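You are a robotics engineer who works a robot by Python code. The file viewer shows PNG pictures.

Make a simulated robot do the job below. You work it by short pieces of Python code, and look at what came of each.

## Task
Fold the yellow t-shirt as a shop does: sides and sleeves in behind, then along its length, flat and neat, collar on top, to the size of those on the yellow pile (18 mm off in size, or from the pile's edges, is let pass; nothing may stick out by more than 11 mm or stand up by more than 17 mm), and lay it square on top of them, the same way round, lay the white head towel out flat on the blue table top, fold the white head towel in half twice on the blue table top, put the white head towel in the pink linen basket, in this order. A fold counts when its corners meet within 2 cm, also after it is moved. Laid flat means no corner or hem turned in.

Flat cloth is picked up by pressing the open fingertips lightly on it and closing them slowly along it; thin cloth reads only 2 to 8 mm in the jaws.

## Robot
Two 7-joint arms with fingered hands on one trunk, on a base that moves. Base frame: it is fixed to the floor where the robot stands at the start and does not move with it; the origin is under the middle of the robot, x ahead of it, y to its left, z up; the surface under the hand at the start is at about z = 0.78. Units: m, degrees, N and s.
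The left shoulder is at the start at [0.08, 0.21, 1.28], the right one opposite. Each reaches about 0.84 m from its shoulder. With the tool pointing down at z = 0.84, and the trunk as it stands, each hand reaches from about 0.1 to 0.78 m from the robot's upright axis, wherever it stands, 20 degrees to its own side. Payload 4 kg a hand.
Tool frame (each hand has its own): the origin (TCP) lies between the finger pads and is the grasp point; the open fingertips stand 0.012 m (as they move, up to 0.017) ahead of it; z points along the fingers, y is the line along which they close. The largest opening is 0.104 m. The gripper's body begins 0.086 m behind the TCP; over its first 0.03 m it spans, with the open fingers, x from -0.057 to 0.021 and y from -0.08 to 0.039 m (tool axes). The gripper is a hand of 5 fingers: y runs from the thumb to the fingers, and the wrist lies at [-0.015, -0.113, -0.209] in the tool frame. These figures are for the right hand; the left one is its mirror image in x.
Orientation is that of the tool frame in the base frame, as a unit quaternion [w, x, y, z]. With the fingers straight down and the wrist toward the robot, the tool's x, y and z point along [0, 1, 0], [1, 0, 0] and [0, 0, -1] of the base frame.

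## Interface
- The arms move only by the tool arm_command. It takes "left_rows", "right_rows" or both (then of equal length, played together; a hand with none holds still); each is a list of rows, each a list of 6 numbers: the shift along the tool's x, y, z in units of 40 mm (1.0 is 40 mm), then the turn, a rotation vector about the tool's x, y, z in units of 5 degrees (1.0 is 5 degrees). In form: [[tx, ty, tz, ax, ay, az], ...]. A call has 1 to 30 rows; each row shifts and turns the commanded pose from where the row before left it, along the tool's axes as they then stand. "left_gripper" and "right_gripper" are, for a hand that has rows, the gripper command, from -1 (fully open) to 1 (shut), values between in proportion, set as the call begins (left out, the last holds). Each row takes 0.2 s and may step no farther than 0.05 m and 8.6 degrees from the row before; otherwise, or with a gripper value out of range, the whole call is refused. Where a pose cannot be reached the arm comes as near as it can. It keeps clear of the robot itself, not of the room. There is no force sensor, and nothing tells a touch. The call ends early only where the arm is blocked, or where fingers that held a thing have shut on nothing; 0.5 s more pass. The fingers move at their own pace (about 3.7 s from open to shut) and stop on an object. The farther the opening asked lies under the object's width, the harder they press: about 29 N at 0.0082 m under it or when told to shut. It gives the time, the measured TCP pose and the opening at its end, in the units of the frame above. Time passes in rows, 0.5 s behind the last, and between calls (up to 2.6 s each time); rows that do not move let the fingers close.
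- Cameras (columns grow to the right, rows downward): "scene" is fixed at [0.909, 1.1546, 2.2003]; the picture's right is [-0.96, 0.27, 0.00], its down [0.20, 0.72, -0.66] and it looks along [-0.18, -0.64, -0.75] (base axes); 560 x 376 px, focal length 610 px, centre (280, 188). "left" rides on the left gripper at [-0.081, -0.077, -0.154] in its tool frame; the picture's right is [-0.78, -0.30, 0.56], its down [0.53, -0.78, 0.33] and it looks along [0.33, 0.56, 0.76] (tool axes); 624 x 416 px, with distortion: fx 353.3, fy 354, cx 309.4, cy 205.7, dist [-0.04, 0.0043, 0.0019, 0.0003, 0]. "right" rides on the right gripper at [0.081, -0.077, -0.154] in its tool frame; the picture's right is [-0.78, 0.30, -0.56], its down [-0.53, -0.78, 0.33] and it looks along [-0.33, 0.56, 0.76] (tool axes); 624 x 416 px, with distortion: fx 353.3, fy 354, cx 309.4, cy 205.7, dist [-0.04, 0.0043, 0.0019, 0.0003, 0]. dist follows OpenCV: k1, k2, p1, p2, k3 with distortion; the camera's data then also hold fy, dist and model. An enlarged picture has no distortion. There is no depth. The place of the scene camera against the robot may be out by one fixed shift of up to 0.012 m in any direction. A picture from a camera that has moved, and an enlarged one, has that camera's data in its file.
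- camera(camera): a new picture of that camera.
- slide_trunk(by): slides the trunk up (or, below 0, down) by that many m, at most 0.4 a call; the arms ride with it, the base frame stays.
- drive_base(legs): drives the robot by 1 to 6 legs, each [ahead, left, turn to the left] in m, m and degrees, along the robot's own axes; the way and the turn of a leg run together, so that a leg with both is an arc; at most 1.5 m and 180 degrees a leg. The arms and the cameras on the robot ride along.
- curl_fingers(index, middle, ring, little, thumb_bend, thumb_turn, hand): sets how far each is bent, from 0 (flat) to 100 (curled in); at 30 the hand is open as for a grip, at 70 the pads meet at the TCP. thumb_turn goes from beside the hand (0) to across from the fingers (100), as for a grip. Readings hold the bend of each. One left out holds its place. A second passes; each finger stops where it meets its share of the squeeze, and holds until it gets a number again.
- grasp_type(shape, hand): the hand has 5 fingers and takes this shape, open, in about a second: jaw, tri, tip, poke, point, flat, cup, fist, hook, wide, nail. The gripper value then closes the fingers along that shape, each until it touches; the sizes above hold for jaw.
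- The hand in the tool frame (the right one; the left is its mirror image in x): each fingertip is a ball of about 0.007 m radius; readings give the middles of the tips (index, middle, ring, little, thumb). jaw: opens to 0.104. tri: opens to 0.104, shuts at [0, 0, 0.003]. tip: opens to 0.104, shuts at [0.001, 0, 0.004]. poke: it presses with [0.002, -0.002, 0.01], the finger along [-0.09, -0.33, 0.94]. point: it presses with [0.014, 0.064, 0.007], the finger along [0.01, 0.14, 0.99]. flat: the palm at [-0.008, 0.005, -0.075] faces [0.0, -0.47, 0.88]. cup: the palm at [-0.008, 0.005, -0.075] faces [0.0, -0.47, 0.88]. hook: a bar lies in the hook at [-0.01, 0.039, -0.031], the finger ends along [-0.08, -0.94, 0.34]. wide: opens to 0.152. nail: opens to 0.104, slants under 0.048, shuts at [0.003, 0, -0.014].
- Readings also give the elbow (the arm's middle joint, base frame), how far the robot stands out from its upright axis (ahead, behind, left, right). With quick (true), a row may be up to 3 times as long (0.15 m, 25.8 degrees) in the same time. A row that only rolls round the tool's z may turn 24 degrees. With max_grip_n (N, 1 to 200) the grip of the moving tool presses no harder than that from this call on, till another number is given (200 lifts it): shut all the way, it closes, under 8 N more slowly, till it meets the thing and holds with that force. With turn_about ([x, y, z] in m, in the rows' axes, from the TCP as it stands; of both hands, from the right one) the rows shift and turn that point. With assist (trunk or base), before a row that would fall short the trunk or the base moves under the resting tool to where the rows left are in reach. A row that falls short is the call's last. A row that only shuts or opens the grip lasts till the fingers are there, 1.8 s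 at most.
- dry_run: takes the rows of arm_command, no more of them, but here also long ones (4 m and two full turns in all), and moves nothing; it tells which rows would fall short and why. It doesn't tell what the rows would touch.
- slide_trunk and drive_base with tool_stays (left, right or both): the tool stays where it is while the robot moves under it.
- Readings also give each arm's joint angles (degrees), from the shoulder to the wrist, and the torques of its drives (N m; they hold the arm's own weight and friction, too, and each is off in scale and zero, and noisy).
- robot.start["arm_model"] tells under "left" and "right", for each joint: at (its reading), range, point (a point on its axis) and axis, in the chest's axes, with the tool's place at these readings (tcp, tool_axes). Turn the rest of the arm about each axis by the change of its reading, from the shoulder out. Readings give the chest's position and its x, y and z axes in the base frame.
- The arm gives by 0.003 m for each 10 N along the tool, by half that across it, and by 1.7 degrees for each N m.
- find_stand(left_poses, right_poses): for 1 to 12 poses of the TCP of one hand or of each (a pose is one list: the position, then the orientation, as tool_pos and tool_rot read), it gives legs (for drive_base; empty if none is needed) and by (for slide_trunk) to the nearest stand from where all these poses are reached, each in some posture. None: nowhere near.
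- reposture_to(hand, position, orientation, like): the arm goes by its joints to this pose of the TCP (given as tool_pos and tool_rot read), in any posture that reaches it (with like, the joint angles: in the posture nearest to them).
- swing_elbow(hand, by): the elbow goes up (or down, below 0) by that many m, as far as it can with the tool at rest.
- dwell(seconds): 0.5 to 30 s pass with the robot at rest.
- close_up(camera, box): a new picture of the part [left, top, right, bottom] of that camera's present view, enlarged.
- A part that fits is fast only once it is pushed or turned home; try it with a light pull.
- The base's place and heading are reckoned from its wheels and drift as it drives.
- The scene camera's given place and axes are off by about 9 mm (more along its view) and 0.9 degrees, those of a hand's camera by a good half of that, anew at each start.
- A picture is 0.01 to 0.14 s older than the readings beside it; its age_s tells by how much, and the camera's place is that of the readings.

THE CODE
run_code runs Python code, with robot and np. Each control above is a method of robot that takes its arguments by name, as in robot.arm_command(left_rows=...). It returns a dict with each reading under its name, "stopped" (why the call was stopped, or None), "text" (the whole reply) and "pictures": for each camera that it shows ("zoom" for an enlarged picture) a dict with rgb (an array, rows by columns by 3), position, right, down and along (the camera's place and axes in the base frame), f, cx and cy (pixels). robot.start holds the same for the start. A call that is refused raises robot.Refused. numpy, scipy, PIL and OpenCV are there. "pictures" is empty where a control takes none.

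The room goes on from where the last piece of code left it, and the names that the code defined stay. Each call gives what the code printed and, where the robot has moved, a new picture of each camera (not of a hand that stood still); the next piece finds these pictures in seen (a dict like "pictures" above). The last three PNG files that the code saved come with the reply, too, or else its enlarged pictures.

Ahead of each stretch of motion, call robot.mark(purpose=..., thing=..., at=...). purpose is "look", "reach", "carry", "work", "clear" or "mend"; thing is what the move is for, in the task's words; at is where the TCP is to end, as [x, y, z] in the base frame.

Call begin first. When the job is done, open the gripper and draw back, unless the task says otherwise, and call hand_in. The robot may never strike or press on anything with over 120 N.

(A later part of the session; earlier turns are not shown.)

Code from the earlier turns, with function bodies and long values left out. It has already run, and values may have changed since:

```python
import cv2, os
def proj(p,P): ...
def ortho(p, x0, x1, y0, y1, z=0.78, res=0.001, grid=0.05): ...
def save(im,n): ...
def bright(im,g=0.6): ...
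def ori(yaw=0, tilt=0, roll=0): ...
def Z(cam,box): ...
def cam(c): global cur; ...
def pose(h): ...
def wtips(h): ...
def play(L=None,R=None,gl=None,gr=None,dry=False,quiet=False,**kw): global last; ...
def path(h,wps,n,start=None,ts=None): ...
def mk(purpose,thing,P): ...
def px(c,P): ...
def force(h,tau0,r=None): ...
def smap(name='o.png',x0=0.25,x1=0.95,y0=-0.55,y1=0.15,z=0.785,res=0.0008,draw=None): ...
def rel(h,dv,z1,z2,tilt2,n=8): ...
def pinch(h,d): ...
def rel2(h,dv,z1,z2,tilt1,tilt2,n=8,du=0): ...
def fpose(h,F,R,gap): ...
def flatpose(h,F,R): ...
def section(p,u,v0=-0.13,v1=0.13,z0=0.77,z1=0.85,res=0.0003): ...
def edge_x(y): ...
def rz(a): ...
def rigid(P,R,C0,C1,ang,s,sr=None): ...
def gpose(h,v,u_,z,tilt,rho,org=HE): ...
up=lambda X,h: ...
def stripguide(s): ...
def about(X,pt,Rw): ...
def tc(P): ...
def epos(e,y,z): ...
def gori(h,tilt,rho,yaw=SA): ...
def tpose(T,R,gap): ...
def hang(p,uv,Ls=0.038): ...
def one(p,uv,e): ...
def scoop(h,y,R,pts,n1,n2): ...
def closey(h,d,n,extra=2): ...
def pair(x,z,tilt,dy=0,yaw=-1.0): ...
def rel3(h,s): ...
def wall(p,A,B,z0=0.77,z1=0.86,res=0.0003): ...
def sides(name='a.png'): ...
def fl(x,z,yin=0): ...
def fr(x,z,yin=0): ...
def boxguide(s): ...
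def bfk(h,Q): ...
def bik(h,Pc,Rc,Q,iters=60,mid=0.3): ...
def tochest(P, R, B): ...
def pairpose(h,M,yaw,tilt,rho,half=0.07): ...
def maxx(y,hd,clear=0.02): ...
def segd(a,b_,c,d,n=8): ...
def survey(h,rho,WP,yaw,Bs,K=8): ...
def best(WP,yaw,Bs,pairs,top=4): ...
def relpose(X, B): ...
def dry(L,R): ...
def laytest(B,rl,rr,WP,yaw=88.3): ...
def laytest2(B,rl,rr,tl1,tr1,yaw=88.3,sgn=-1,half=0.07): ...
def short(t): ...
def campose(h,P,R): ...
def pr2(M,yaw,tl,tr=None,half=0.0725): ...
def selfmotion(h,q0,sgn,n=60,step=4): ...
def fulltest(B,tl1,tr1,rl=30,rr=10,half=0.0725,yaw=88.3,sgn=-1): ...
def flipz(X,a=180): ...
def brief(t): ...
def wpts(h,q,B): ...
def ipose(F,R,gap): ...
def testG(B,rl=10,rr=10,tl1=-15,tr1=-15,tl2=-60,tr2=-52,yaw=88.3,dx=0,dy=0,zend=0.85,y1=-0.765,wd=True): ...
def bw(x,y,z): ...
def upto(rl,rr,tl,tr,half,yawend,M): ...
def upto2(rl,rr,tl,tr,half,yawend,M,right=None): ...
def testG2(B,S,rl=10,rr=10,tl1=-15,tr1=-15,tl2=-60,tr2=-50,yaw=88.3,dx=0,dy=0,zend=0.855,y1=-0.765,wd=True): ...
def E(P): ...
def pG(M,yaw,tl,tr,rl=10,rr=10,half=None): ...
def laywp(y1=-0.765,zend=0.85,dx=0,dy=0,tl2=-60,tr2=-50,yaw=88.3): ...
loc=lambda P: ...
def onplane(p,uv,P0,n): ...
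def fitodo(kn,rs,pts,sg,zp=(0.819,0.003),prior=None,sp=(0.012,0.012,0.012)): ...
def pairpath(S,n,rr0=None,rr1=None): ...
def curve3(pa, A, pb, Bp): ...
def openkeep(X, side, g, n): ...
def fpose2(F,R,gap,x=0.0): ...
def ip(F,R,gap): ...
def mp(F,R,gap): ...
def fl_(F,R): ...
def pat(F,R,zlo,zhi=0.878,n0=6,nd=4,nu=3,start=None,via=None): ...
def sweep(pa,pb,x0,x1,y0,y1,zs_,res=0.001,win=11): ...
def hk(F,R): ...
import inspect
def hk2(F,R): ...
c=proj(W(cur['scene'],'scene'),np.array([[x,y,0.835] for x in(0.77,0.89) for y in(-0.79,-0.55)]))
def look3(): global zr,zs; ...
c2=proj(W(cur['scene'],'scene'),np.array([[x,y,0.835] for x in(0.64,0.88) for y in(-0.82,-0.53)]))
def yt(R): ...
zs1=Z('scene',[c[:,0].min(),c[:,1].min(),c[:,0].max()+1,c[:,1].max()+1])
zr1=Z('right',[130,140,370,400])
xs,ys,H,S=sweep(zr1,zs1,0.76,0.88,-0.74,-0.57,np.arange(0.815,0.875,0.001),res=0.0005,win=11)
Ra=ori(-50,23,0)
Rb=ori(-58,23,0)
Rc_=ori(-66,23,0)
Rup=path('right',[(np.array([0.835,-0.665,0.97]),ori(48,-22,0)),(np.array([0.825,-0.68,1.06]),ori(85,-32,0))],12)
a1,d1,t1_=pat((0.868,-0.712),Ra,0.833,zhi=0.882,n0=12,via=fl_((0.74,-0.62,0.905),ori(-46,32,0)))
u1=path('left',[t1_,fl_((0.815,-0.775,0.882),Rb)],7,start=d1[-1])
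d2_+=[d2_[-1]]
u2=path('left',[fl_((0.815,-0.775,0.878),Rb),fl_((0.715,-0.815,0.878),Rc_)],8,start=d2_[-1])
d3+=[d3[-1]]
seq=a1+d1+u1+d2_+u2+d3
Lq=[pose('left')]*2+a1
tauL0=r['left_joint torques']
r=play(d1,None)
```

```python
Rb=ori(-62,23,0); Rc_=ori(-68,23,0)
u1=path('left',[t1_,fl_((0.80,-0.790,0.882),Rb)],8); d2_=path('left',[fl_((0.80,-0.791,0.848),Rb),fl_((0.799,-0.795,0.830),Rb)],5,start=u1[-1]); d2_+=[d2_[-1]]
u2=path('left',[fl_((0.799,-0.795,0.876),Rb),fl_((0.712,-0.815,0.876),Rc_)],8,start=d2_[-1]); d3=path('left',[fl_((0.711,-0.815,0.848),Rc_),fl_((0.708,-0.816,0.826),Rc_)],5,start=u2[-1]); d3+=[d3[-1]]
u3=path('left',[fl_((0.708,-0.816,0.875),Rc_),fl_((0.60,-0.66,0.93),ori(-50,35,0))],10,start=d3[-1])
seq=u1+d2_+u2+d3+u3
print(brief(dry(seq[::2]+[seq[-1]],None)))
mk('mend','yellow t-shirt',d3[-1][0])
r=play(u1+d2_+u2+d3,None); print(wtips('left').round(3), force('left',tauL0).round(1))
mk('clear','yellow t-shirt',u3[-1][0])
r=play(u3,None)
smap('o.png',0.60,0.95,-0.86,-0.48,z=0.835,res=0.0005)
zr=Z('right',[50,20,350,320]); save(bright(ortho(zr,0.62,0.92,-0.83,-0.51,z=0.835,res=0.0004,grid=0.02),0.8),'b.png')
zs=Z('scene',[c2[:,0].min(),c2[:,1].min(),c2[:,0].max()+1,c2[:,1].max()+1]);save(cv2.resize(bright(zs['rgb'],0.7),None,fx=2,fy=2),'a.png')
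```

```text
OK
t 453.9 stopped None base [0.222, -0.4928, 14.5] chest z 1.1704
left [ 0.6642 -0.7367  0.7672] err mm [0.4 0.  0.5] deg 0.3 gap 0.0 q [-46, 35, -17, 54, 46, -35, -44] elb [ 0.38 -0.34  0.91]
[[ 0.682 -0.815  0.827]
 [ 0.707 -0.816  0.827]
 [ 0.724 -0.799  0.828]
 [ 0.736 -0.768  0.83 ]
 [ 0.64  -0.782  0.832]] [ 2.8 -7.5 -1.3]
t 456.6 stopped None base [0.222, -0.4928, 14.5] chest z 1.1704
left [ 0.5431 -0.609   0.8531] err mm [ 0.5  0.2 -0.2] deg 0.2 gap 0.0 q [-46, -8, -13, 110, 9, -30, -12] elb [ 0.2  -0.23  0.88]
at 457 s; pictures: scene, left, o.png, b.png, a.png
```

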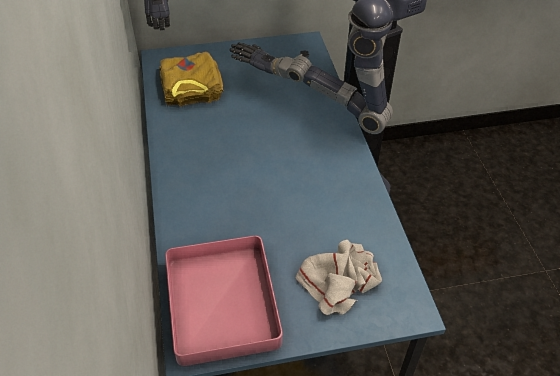

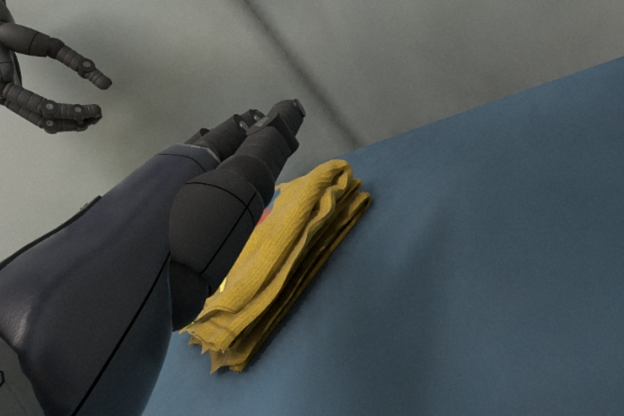

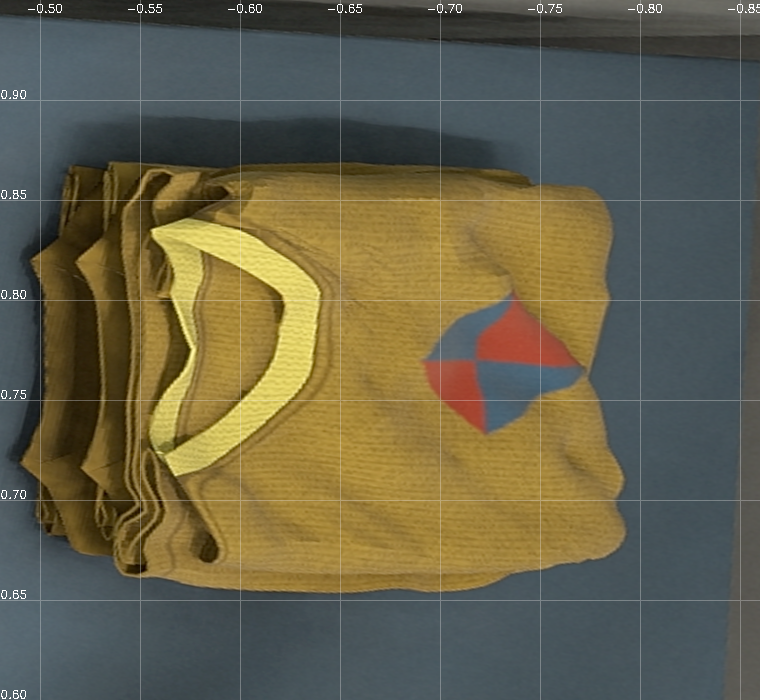

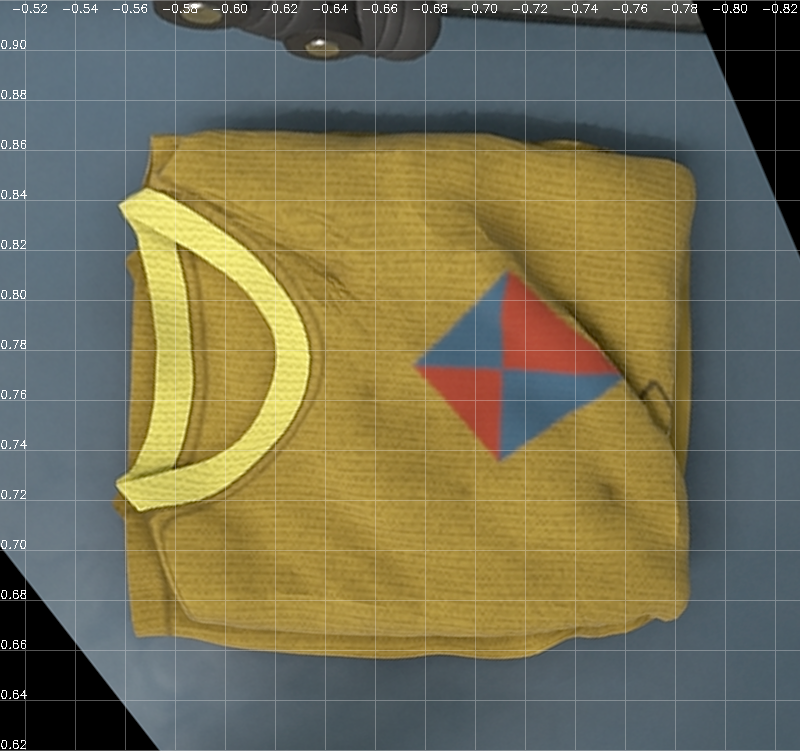

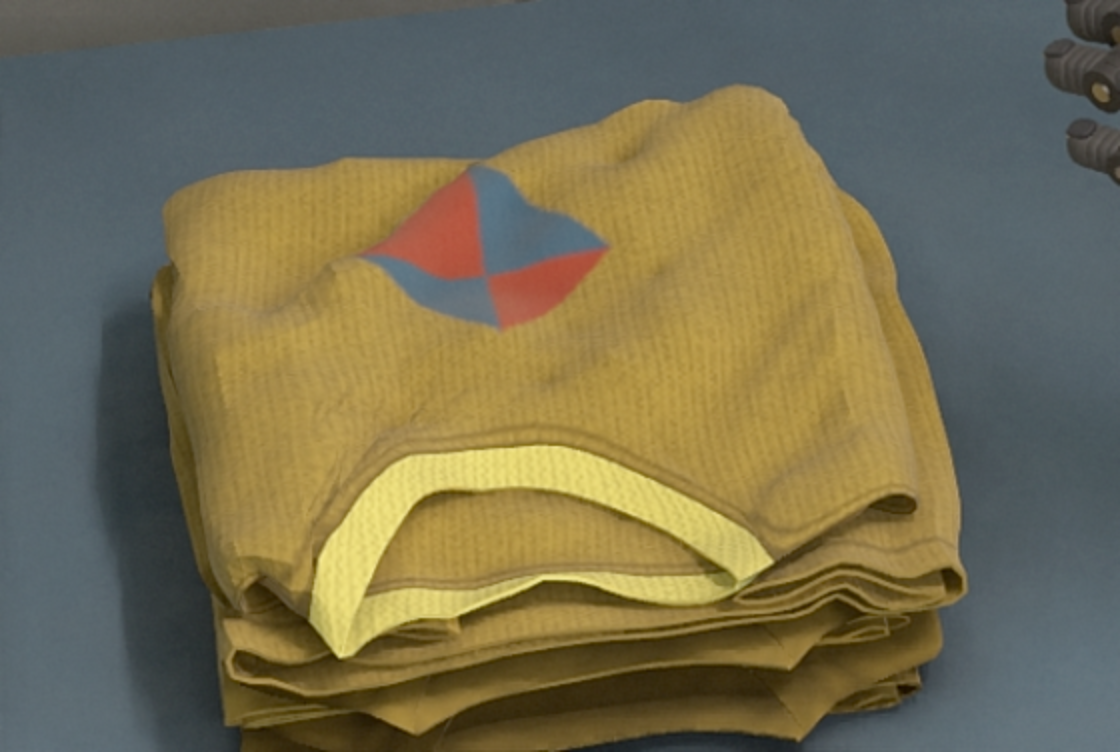

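```python
def hmap():
    global xs,ys,H,S
    cr=proj(cam('right'),np.array([[x,y,0.835] for x in(0.65,0.875) for y in(-0.80,-0.55)]))
    zr=Z('right',[max(0,cr[:,0].min()),max(0,cr[:,1].min()),min(624,cr[:,0].max()),min(416,cr[:,1].max())])
    zs=Z('scene',[c2[:,0].min(),c2[:,1].min(),c2[:,0].max()+1,c2[:,1].max()+1])
    xs,ys,H,S=sweep(zr,zs,0.65,0.875,-0.795,-0.555,np.arange(0.820,0.868,0.001),res=0.001,win=8)
    print('     ',' '.join('%4d'%round(-y*1000) for y in ys[8::12]))
    for i in range(8,len(xs),10): print('%.3f'%xs[i],' '.join('%4d'%round(h*1000) if s>0.5 else '   .' for h,s in zip(H[i,8::12],S[i,8::12])))
    return zr,zs
zr,zs=hmap()
save(cv2.resize(bright(zr['rgb'],0.8),None,fx=2,fy=2),'a.png'); save(cv2.resize(bright(zs['rgb'],0.7),None,fx=2,fy=2),'b.png')
zl=Z('left',[170,130,400,390]); save(bright(zl['rgb'],0.7),'c.png')
```

```text
563  575  587  599  611  623  635  647  659  671  683  695  707  719  731  743  755  767  779  791
0.867    .  831  842  838  835  834  831  828  825  832  832  832  834  829  825  848  841  835  831  826
0.857    .    .  825  849  846  843  831  827  824    .  852  866  860  853  850  847  840  836  831  829
0.847  842    .  853  849  850  848  848  858  858  857  856  865  858  852  847  844  837  835  831  831
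0.837  841  847  847  848  848  848  850  860  856  856  855  849  846  855  845  843  830  834  833  834
0.827  833  835  847  848  849  848  847    .    .  856  854  848  846  843  850  842  844  836  834  834
0.817  834  835  842  844  849  849  845  841    .  857  855  853  847  846  845  841  843  836  834  834
0.807  834  833  832  844  845  848  846  841  845  858  850  853  854    .    .  840  837  838  835  834
0.797    .  832  830  844  843  842  842  841    .  846  846  848  853    .    .  839  840  837  836  834
0.787  822  820  868  829    .  838  839  839    .  847  846  846    .  850  843  838  839  837  834  831
0.777    .  820  868  868  833  834  837  838    .  848  847  845  841  841  843  840  840  837  833  828
0.767    .    .  866  867  832  833  837  839  840  844  847  843  841  854  849  848    .    .    .  826
0.757    .    .  861  829  830  835  836  839  841  841  840  839  842  843  847  849  847    .    .  825
0.747  828  828  826  829  829  834  835    .  843  842  839  839  844  849  847  849  845  842    .  830
0.737  828    .  831  829  832  833  834    .    .  846  842  841  845  849  849  846  844  838  836  835
0.727    .  835  833  832  832  832  836  839    .  849  843  843  845  849  848  845  843  839  836  837
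0.717  835  841  835  832  832  831  834  837  835  840  844  845  845  845  850  846  844  842  841  841
0.707    .    .  838  833  832  832  834  835  838  838    .    .  845  845  850  849  844  842  841  840
0.697    .  837  838  838  835  833  833  837  838  839    .    .    .  847  846  850  847    .  839  839
0.687    .  838  839  839  837  834    .  840  840  841  862  868  868  850  861  851  847  842  841  841
0.677    .    .  839  838  835  824  849  840  839  842  846  842  846  838  841  837  833  840  840  841
0.667    .    .    .    .    .    .    .    .    .  836  867  820  842  836  836  837  833  840  839  840
0.657    .    .    .    .    .    .    .    .  847  838  868  822  843  837  836  837  833  840  839  838
at 457 s; pictures: a.png, b.png, c.png
```

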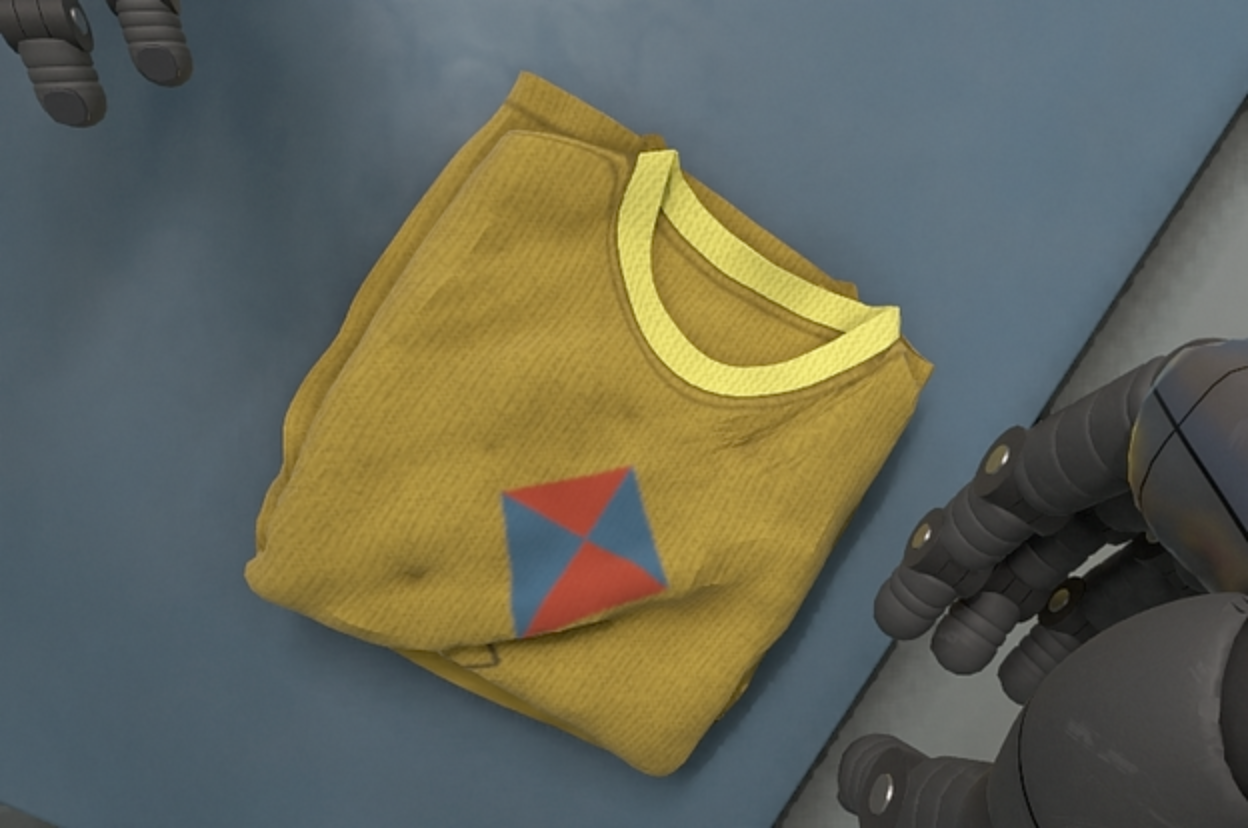

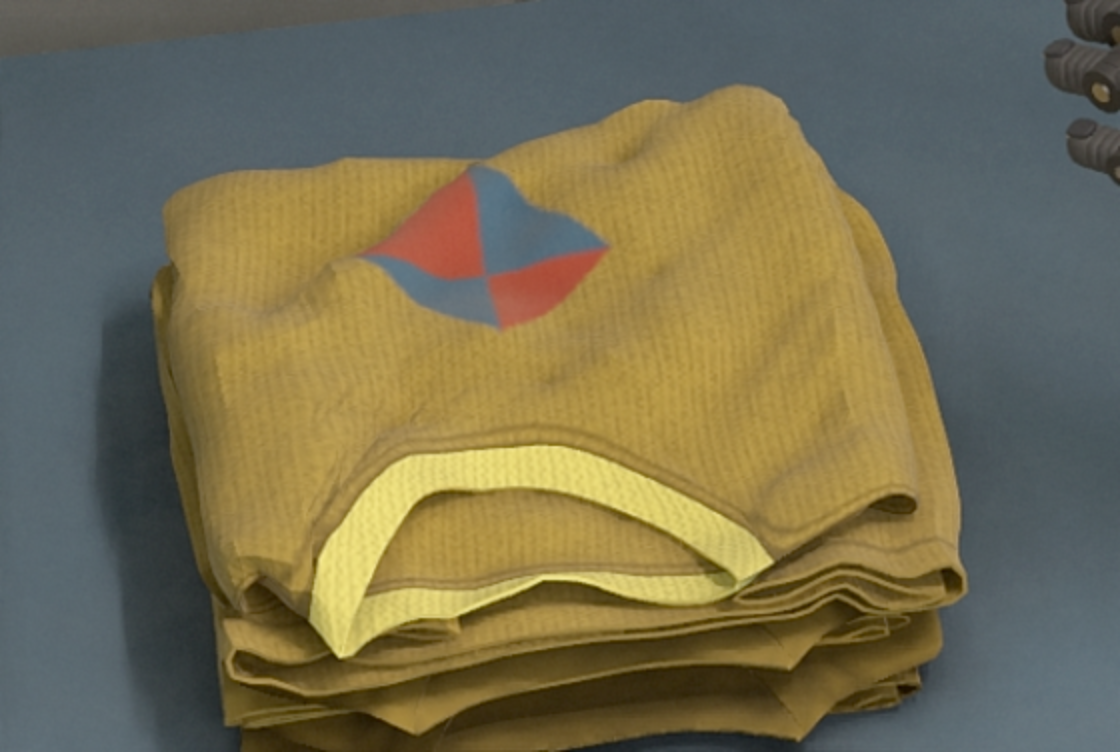

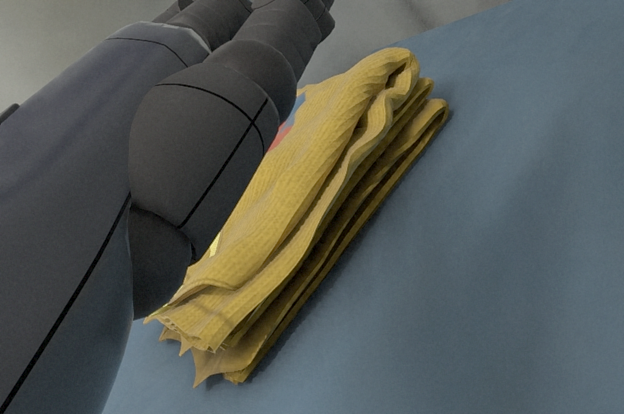

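```python
Rs_=ori(-68,8,0)
a1=path('left',[fl_((0.76,-0.64,0.915),ori(-60,18,0)),fl_((0.836,-0.630,0.875),Rs_)],11)
d1=path('left',[fl_((0.836,-0.630,0.836),Rs_)],4,start=a1[-1])
s1_=path('left',[fl_((0.828,-0.617,0.835),Rs_)],5,start=d1[-1])
print(brief(dry(a1+d1+s1_,None)))
mk('mend','yellow t-shirt',s1_[-1][0])
r=play(a1+d1+s1_,None); print(wtips('left').round(3))
cam('right'); zr=Z('right',[50,20,350,320]); save(bright(ortho(zr,0.62,0.92,-0.83,-0.51,z=0.835,res=0.0004,grid=0.02),0.8),'b.png')
zs=Z('scene',[c2[:,0].min(),c2[:,1].min(),c2[:,0].max()+1,c2[:,1].max()+1]);save(cv2.resize(bright(zs['rgb'],0.7),None,fx=2,fy=2),'a.png')
```

```text
OK
t 461.0 stopped None base [0.222, -0.4928, 14.5] chest z 1.1704
left [ 0.7795 -0.5265  0.8014] err mm [ 0.3 -0.2  0.4] deg 0.3 gap 0.0 q [-27, 45, -4, 51, 40, -69, -58] elb [ 0.44 -0.31  0.94]
[[ 0.803 -0.616  0.84 ]
 [ 0.829 -0.616  0.835]
 [ 0.845 -0.601  0.84 ]
 [ 0.857 -0.571  0.847]
 [ 0.761 -0.586  0.856]]
at 461 s; pictures: scene, left, b.png, a.png
```

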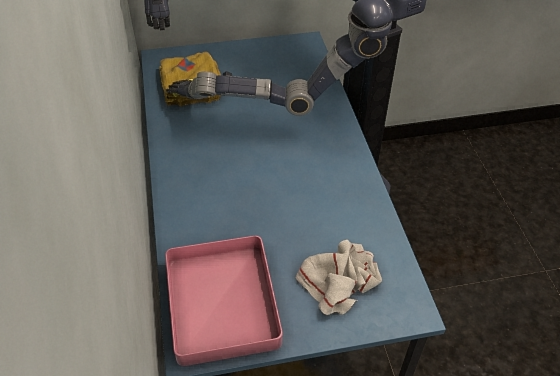

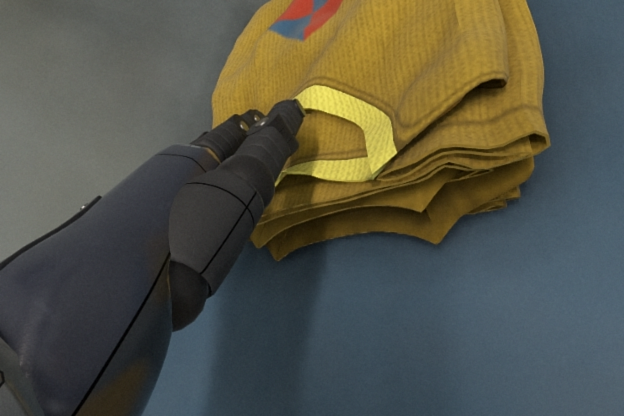

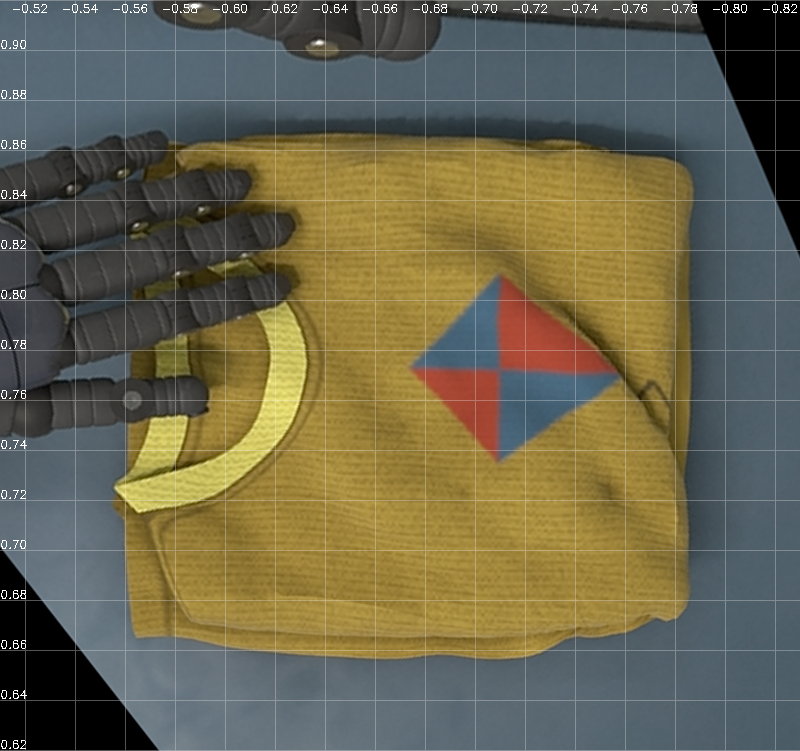

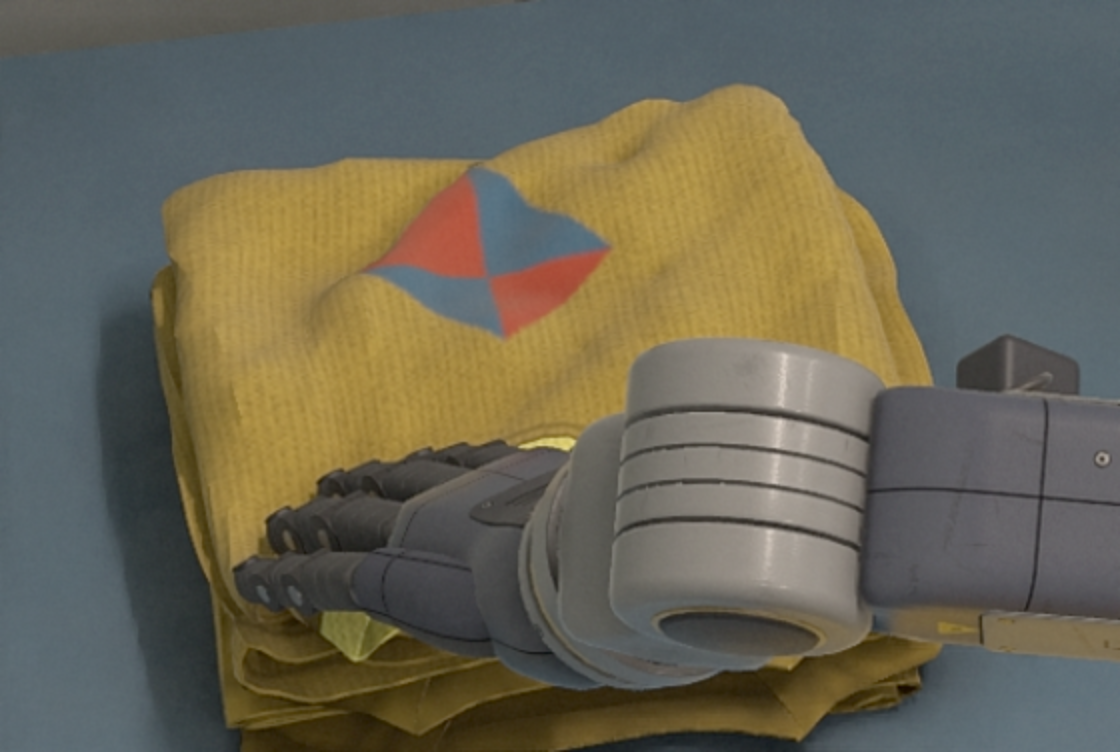

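```python
zr,zs=hmap()
```

```text
563  575  587  599  611  623  635  647  659  671  683  695  707  719  731  743  755  767  779  791
0.867    .    .  822  825  827  824  828  829  829  829  829  827  861  854  854  849  842  837  833  830
0.857    .    .  823  847  844  842  848  831  820  849  848  864  858  853  853  847  841  837  832  830
0.847    .    .  851  847  843  843  840  838  830  851  853  863  855  851  847  844  837  836  832  832
0.837    .    .    .  846  844    .  839  839  853  868  868  847  857  847  846  844  844  835  835  835
0.827    .    .    .  849  848  841  840  841  853  846  852  846  840  840  849  838  844  837  835  835
0.817    .    .    .    .    .    .    .  841    .    .  854  847  842  840  841  837  843  837  834  834
0.807    .    .    .    .    .    .  842  841  834  858  852  851  851    .  841  836  832  838  834  834
0.797    .    .    .    .    .    .    .  839  837  846  847  850  851    .    .  836  839  838  836  834
0.787    .    .    .    .    .  834  834    .    .  846  846  847  848  848  841  837  839  837  833  831
0.777    .    .    .    .    .    .    .    .    .  846  846  844  842  844  843  840  840  837    .  828
0.767    .    .    .    .  847  846    .    .  839  843  844  843  841  853  849  848    .    .    .  826
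0.757    .    .    .    .    .  855    .    .  841  841  840  839  842  847  847  849  847    .    .  825
0.747  835  834    .    .    .    .    .    .  846  842  840  839  844  849  847  849  845  842    .  830
0.737  835    .    .    .    .    .    .    .    .    .  842  841  845  849  849  846  844  838  836  835
0.727    .    .    .    .    .    .    .    .    .  826  844  843  846  849  848  845  844  840  836  838
0.717    .    .    .    .    .    .    .    .  852  849  844  845  845  845  850  846  844  843  841  841
0.707    .    .    .    .    .    .    .    .    .  847    .    .  844  845  850  850  845  843  841  841
0.697    .    .    .    .    .    .    .    .    .    .  846    .  845  848  846  850  850    .  839  840
0.687    .    .    .    .    .    .    .    .  868  858  844  868  868  850  860  851  847  842  841  841
0.677    .    .    .    .    .    .    .    .  840  838  850  841  846  838  841  838  834  841  840  841
0.667    .    .    .    .    .    .    .    .    .  835    .  820  841  836  836  837  833  840  839  840
0.657    .    .    .    .    .    .    .    .  847  838  868  822  842  837  836  837  834  840  839  837
at 461 s; pictures: 1147_zoom.png, 1148_zoom.png
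```

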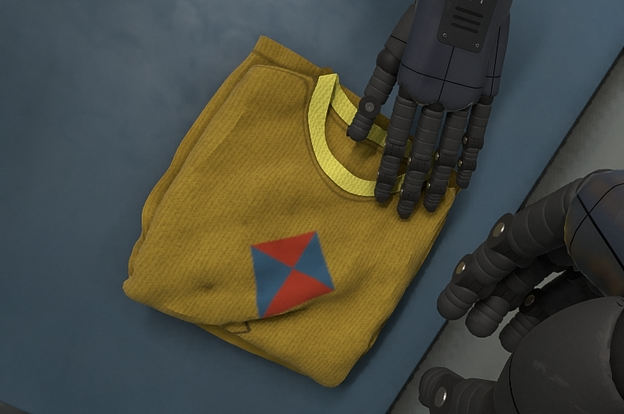

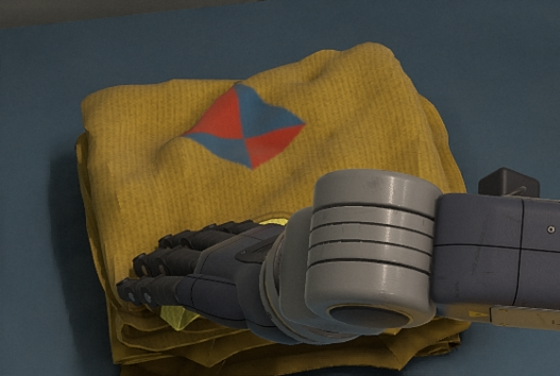

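```python
s2_=path('left',[fl_((0.827,-0.615,0.830),Rs_),fl_((0.823,-0.605,0.830),Rs_)],5)
mk('mend','yellow t-shirt',s2_[-1][0])
r=play(s2_,None)
zr,zs=hmap()
save(bright(ortho(zr,0.62,0.92,-0.83,-0.51,z=0.835,res=0.0004,grid=0.02),0.8),'b.png'); save(cv2.resize(bright(zs['rgb'],0.7),None,fx=2,fy=2),'a.png')
```

```text
t 462.6 stopped None base [0.222, -0.4928, 14.5] chest z 1.1704
left [ 0.7743 -0.5149  0.7973] err mm [ 0.1 -0.6  1.3] deg 0.4 gap 0.0 q [-26, 43, -4, 53, 40, -70, -59] elb [ 0.43 -0.3   0.94]
       563  575  587  599  611  623  635  647  659  671  683  695  707  719  731  743  755  767  779  791
0.867    .    .  820  820  827  822  829  828  827  826  827  826  861  855  854  848  841  837  833  829
0.857    .  846  841  841  842  843  848  847  820  820  852  863  858  853  854  847  841  837  832  831
0.847  847  847  845  839  838  837  841  845  823  820  855  858  854  850  848  845  839  836  833  833
0.837    .  847  842  839  838  834  828  859  855  857  861  858  854  849  847  845  844  835  835  835
0.827    .    .  843  841    .  836  836  854  852  850  845  842  840  840  864  843  844  837  836  836
0.817    .    .    .    .    .  837  837    .  845  845  847  844  843  844  841  837  844  837  834  834
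0.807    .    .    .    .    .    .    .  835  835  852  849  850  850  846  841  836  831  839  834  833
0.797    .    .    .    .  843  821    .    .  830  842  844  850  850  847  840  836  838  838  820  834
0.787    .    .    .    .  821  821    .  834  834  841  842  847  849  847  839  836  838  837    .  830
0.777    .    .  867    .  839  838  836  836  836  842  842  842  842  846  842  840  839  837    .  827
0.767    .    .    .  868  837  838  839  838  838  840  840  842  842  851  849  848    .    .    .  825
0.757    .    .    .    .  836  838  840  840  839  839  839  840  845  847  847  849  847    .    .  824
0.747    .    .    .    .    .    .    .  841  841  840  840  842  846  849  847  848  845  842    .  829
0.737  822    .    .    .    .    .    .  843    .  844  843  844  847  849  848  846  844  838  837  835
0.727    .    .    .    .    .    .    .    .    .  844  843  846  847  849  848  845  844  840  837  839
0.717    .    .    .    .    .    .    .    .  851  839  837    .  848  850  850  846  845  843  842  842
0.707    .    .    .    .    .    .    .    .  850  839    .    .    .  846  850  849  845  843  841  841
0.697    .    .    .    .    .    .  868    .  843  838    .    .  846  848  846  850  851    .  840  840
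0.687    .    .    .    .    .    .    .    .  840  841  861  825  868  850  852  851  847  842  842  842
0.677    .    .    .    .    .    .  850  843  836  832  845  842  846  838  841  837  834  841  840  841
0.667    .    .    .    .    .    .    .    .    .  868  820  820  841  836  836  837  833  841  840  840
0.657    .    .    .    .    .    .    .  856  847  838  868  823  842  837  836  837  833  840  840  833
at 463 s; pictures: scene, left, b.png, a.png
```

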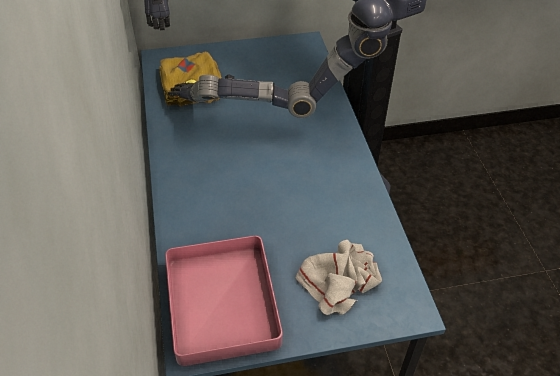

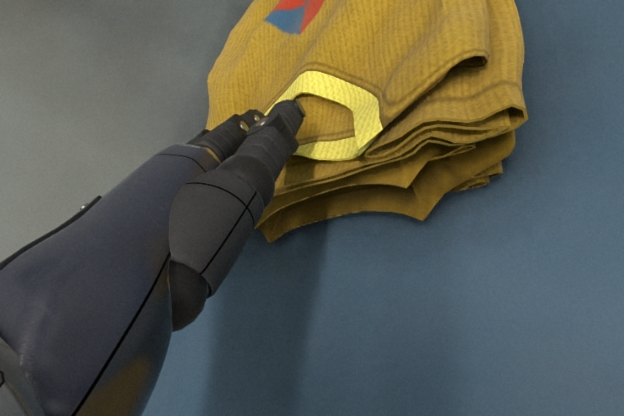

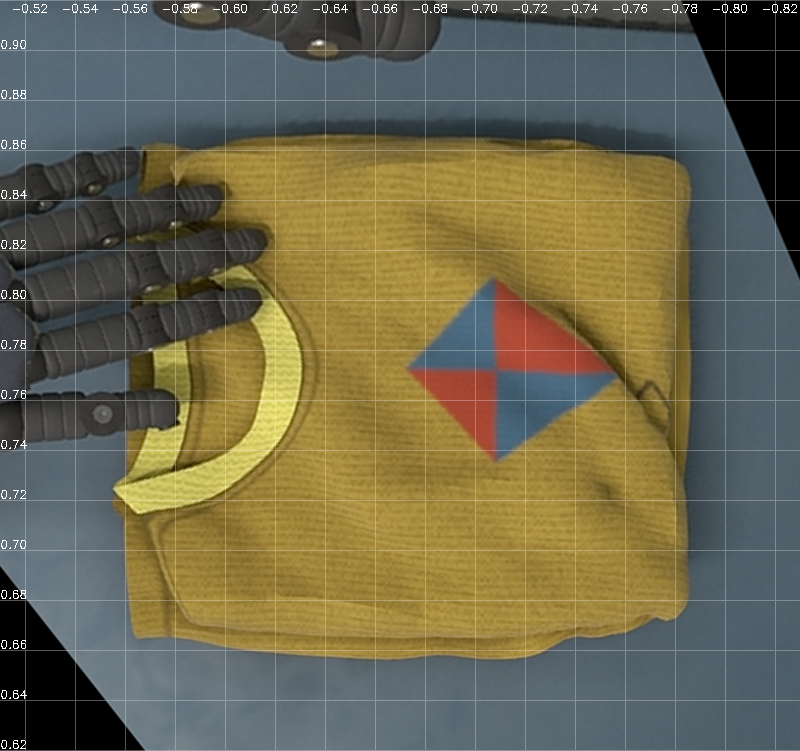

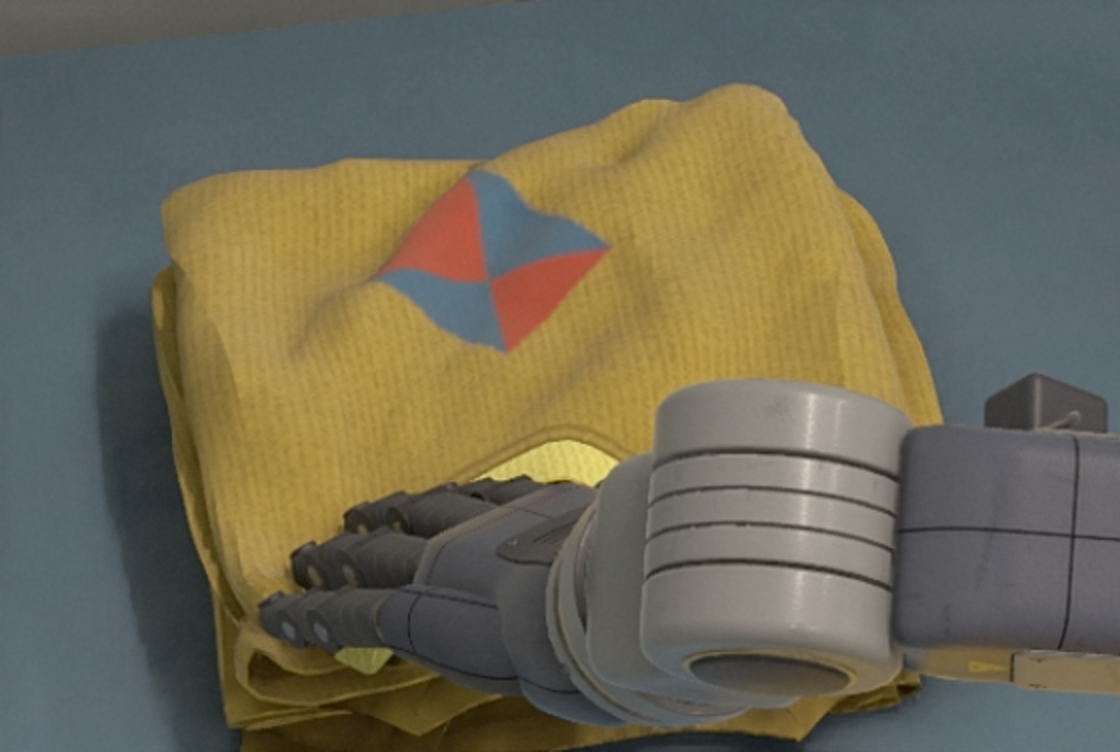

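```python
Rp_=ori(-70,22,0)
u1=path('left',[fl_((0.823,-0.605,0.872),Rs_),fl_((0.848,-0.68,0.888),ori(-69,16,0)),fl_((0.858,-0.735,0.880),Rp_)],10)
d1=path('left',[fl_((0.858,-0.735,0.828),Rp_)],5,start=u1[-1]); d1+=[d1[-1]]*3
u3=path('left',[fl_((0.858,-0.735,0.878),Rp_),fl_((0.74,-0.60,0.93),ori(-58,28,0)),fl_((0.66,-0.50,0.93),ori(-50,35,0))],12,start=d1[-1])
print(brief(dry(u1+d1+u3,None)))
mk('mend','yellow t-shirt',d1[-1][0])
r=play(u1+d1,None); print(wtips('left').round(3),force('left',tauL0).round(1))
mk('clear','yellow t-shirt',u3[-1][0])
r=play(u3,None)
zr,zs=hmap()
save(bright(ortho(zr,0.62,0.92,-0.83,-0.51,z=0.835,res=0.0004,grid=0.02),0.8),'b.png'); save(cv2.resize(bright(zs['rgb'],0.7),None,fx=2,fy=2),'a.png')
```

```text
OK
t 466.5 stopped None base [0.222, -0.4928, 14.5] chest z 1.1704
left [ 0.8159 -0.6538  0.7713] err mm [-0.3 -0.6  1. ] deg 0.2 gap 0.0 q [-37, 65, 8, 2, 61, -43, -92] elb [ 0.49 -0.37  1.02]
[[ 0.832 -0.733  0.831]
 [ 0.857 -0.735  0.829]
 [ 0.874 -0.719  0.831]
 [ 0.888 -0.689  0.833]
 [ 0.79  -0.699  0.836]] [ 5.2 -7.1 -6.6]
t 469.5 stopped None base [0.222, -0.4928, 14.5] chest z 1.1704
left [ 0.6022 -0.4487  0.8541] err mm [-0.4  0.5  0.8] deg 0.4 gap 0.0 q [-26, -10, 8, 112, 60, -55, -61] elb [ 0.17 -0.26  0.88]
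       563  575  587  599  611  623  635  647  659  671  683  695  707  719  731  743  755  767  779  791
0.867    .  823  823  831  829  828  827  825  824  829  830  828  826  826  851  848  840  835  832  828
0.857    .  848  823  841  841  841  844  821  821    .  851  847  858  853  851  847  840  836  832  830
0.847  841    .  848  845  842  842  845  856  858  856  854  861  856  852  850  843  838  835  831  831
0.837  837  842  842  843  844  844  856  857  859  855  868  868  846  853  848  841  842  835  834  834
0.827  832  835  843  843  844  843    .    .  859  856    .  847  845  842  865  840  843  836  835  835
0.817  833  835  837  843  843  841    .  845    .  855  855  848  845  844  842  838  843  836  834  834
0.807  833  834  838  838  841  840  839    .    .  856  847  849  850    .  842  837  833  837  834  833
0.797  865  864  867  837  836  838  837    .    .  844  843  845  848    .    .  838  839  837  835  833
0.787  868  865  867  867  834  835  836  836  835  845  844  843  841  844  842    .  839  837  834  831
0.777    .  820  868  868  835  835  836  836  836  846  846  843  840  840  843  841  839  837  833  828
0.767    .  820  868  868  836  836  838  839  839  841  843  842  840  853  849  848    .    .    .  826
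0.757    .    .  863  828    .  836  839  840  840  840  840  840  843  848  847  849  847    .    .  825
0.747  828  828  857  828  829  833  837  839  842  841  840  840  845  849  848  848  845  842    .  830
0.737  848  853  832  829  831  831  834  844    .  843  841  841  846  850  849  846  844  838  836  835
0.727  846  837  834  831  831  831    .    .    .  847  844  844  846  849  848  845  844  840  836  838
0.717  835  841  836  832  831  830    .    .  850  841  844  845  846  845  850  846  844  843  841  841
0.707  835    .  838  833  832  831    .    .  841  846    .    .  844  845  850  849  845  843  841  841
0.697  836  837  838  837  835  832  868    .  842  839    .    .  845  847    .  850  850    .  839  840
0.687  836  838  839  839  837  834  832  841  838  842  862  868  868  850  860  851  847  842  841  841
0.677  852    .  839  838  833  824  846  839  824  831  845  842  846  838  841  838  834  840  840  841
0.667    .    .    .    .    .    .    .    .    .    .  820  820  841  836  836  837  833  840  839  840
0.657    .    .    .    .    .    .    .    .  847  838  868  822  842  837  836  837  834  840  839  837
at 469 s; pictures: scene, left, b.png, a.png
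```

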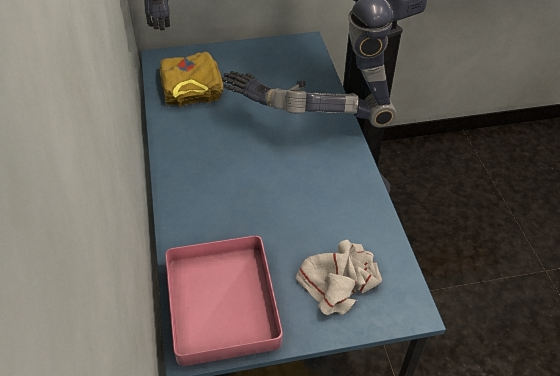

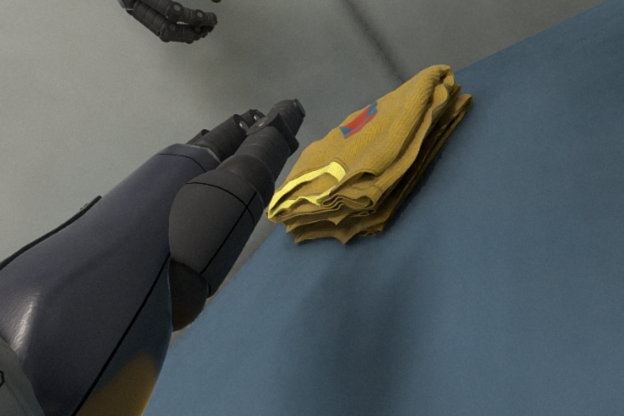

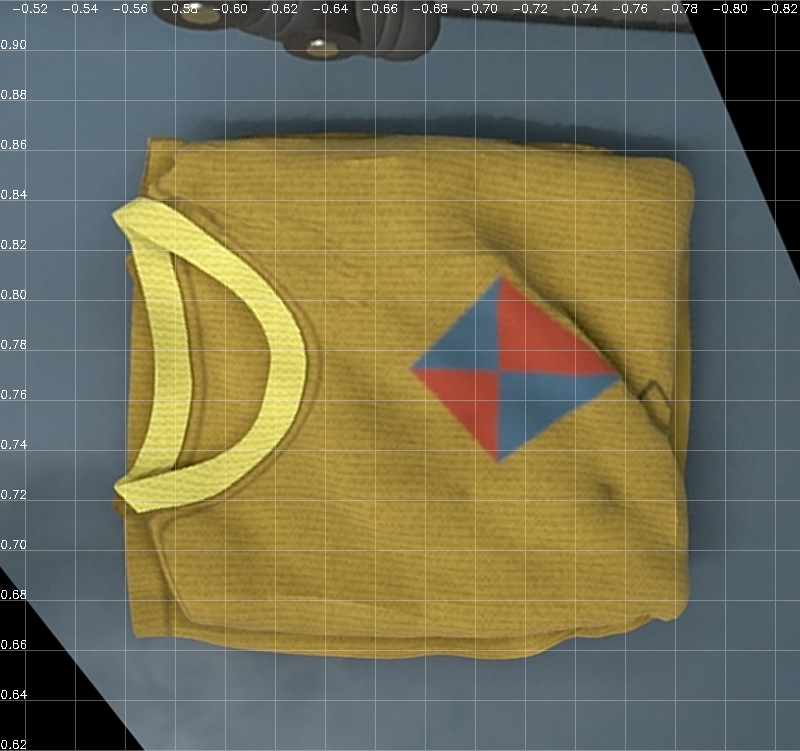

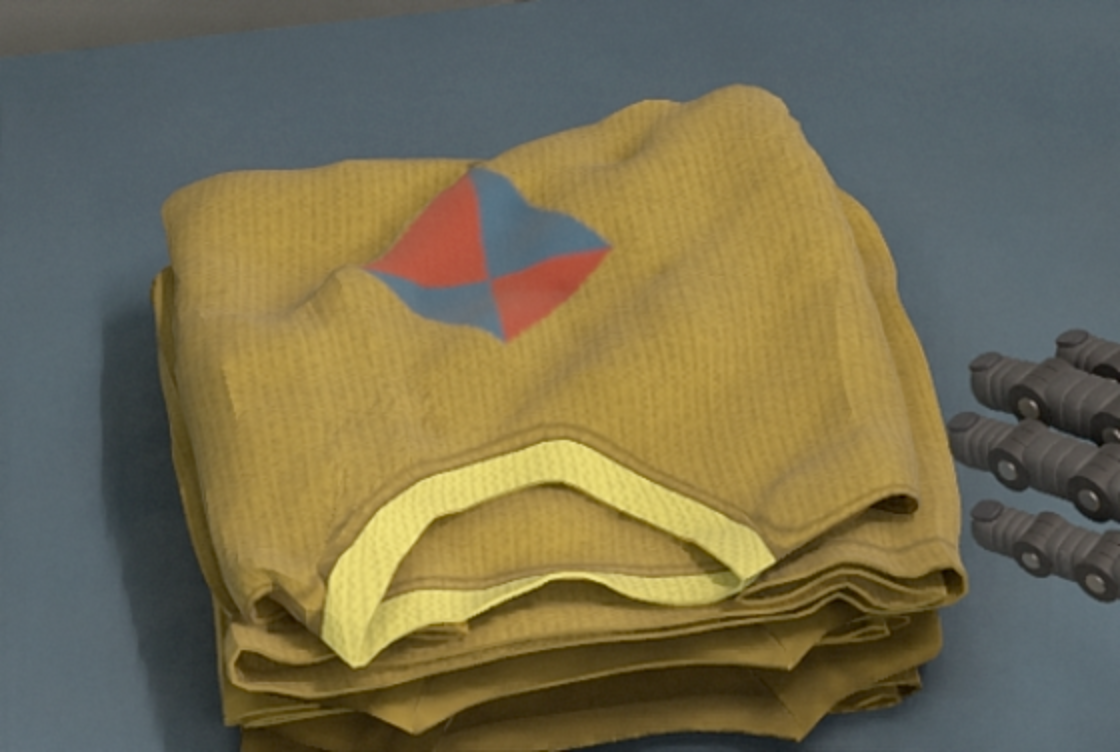

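```python
zl=Z('left',[260,50,490,250]); print(zl['position'])
im=bright(zl['rgb'],0.7).copy()
for zz_,col_ in((0.84,(0,255,0)),(0.85,(0,255,255)),(0.86,(255,0,0))):
    uv=proj(zl,np.array([[0.842,y,zz_] for y in np.arange(-0.58,-0.781,-0.02)]))
    for u in uv: cv2.circle(im,tuple(int(round(v)) for v in u),1,col_,-1)
save(cv2.resize(im,None,fx=2,fy=2),'c.png')
```

```text
[ 0.44156774 -0.38548821  0.93821261]
at 469 s; pictures: c.png
```

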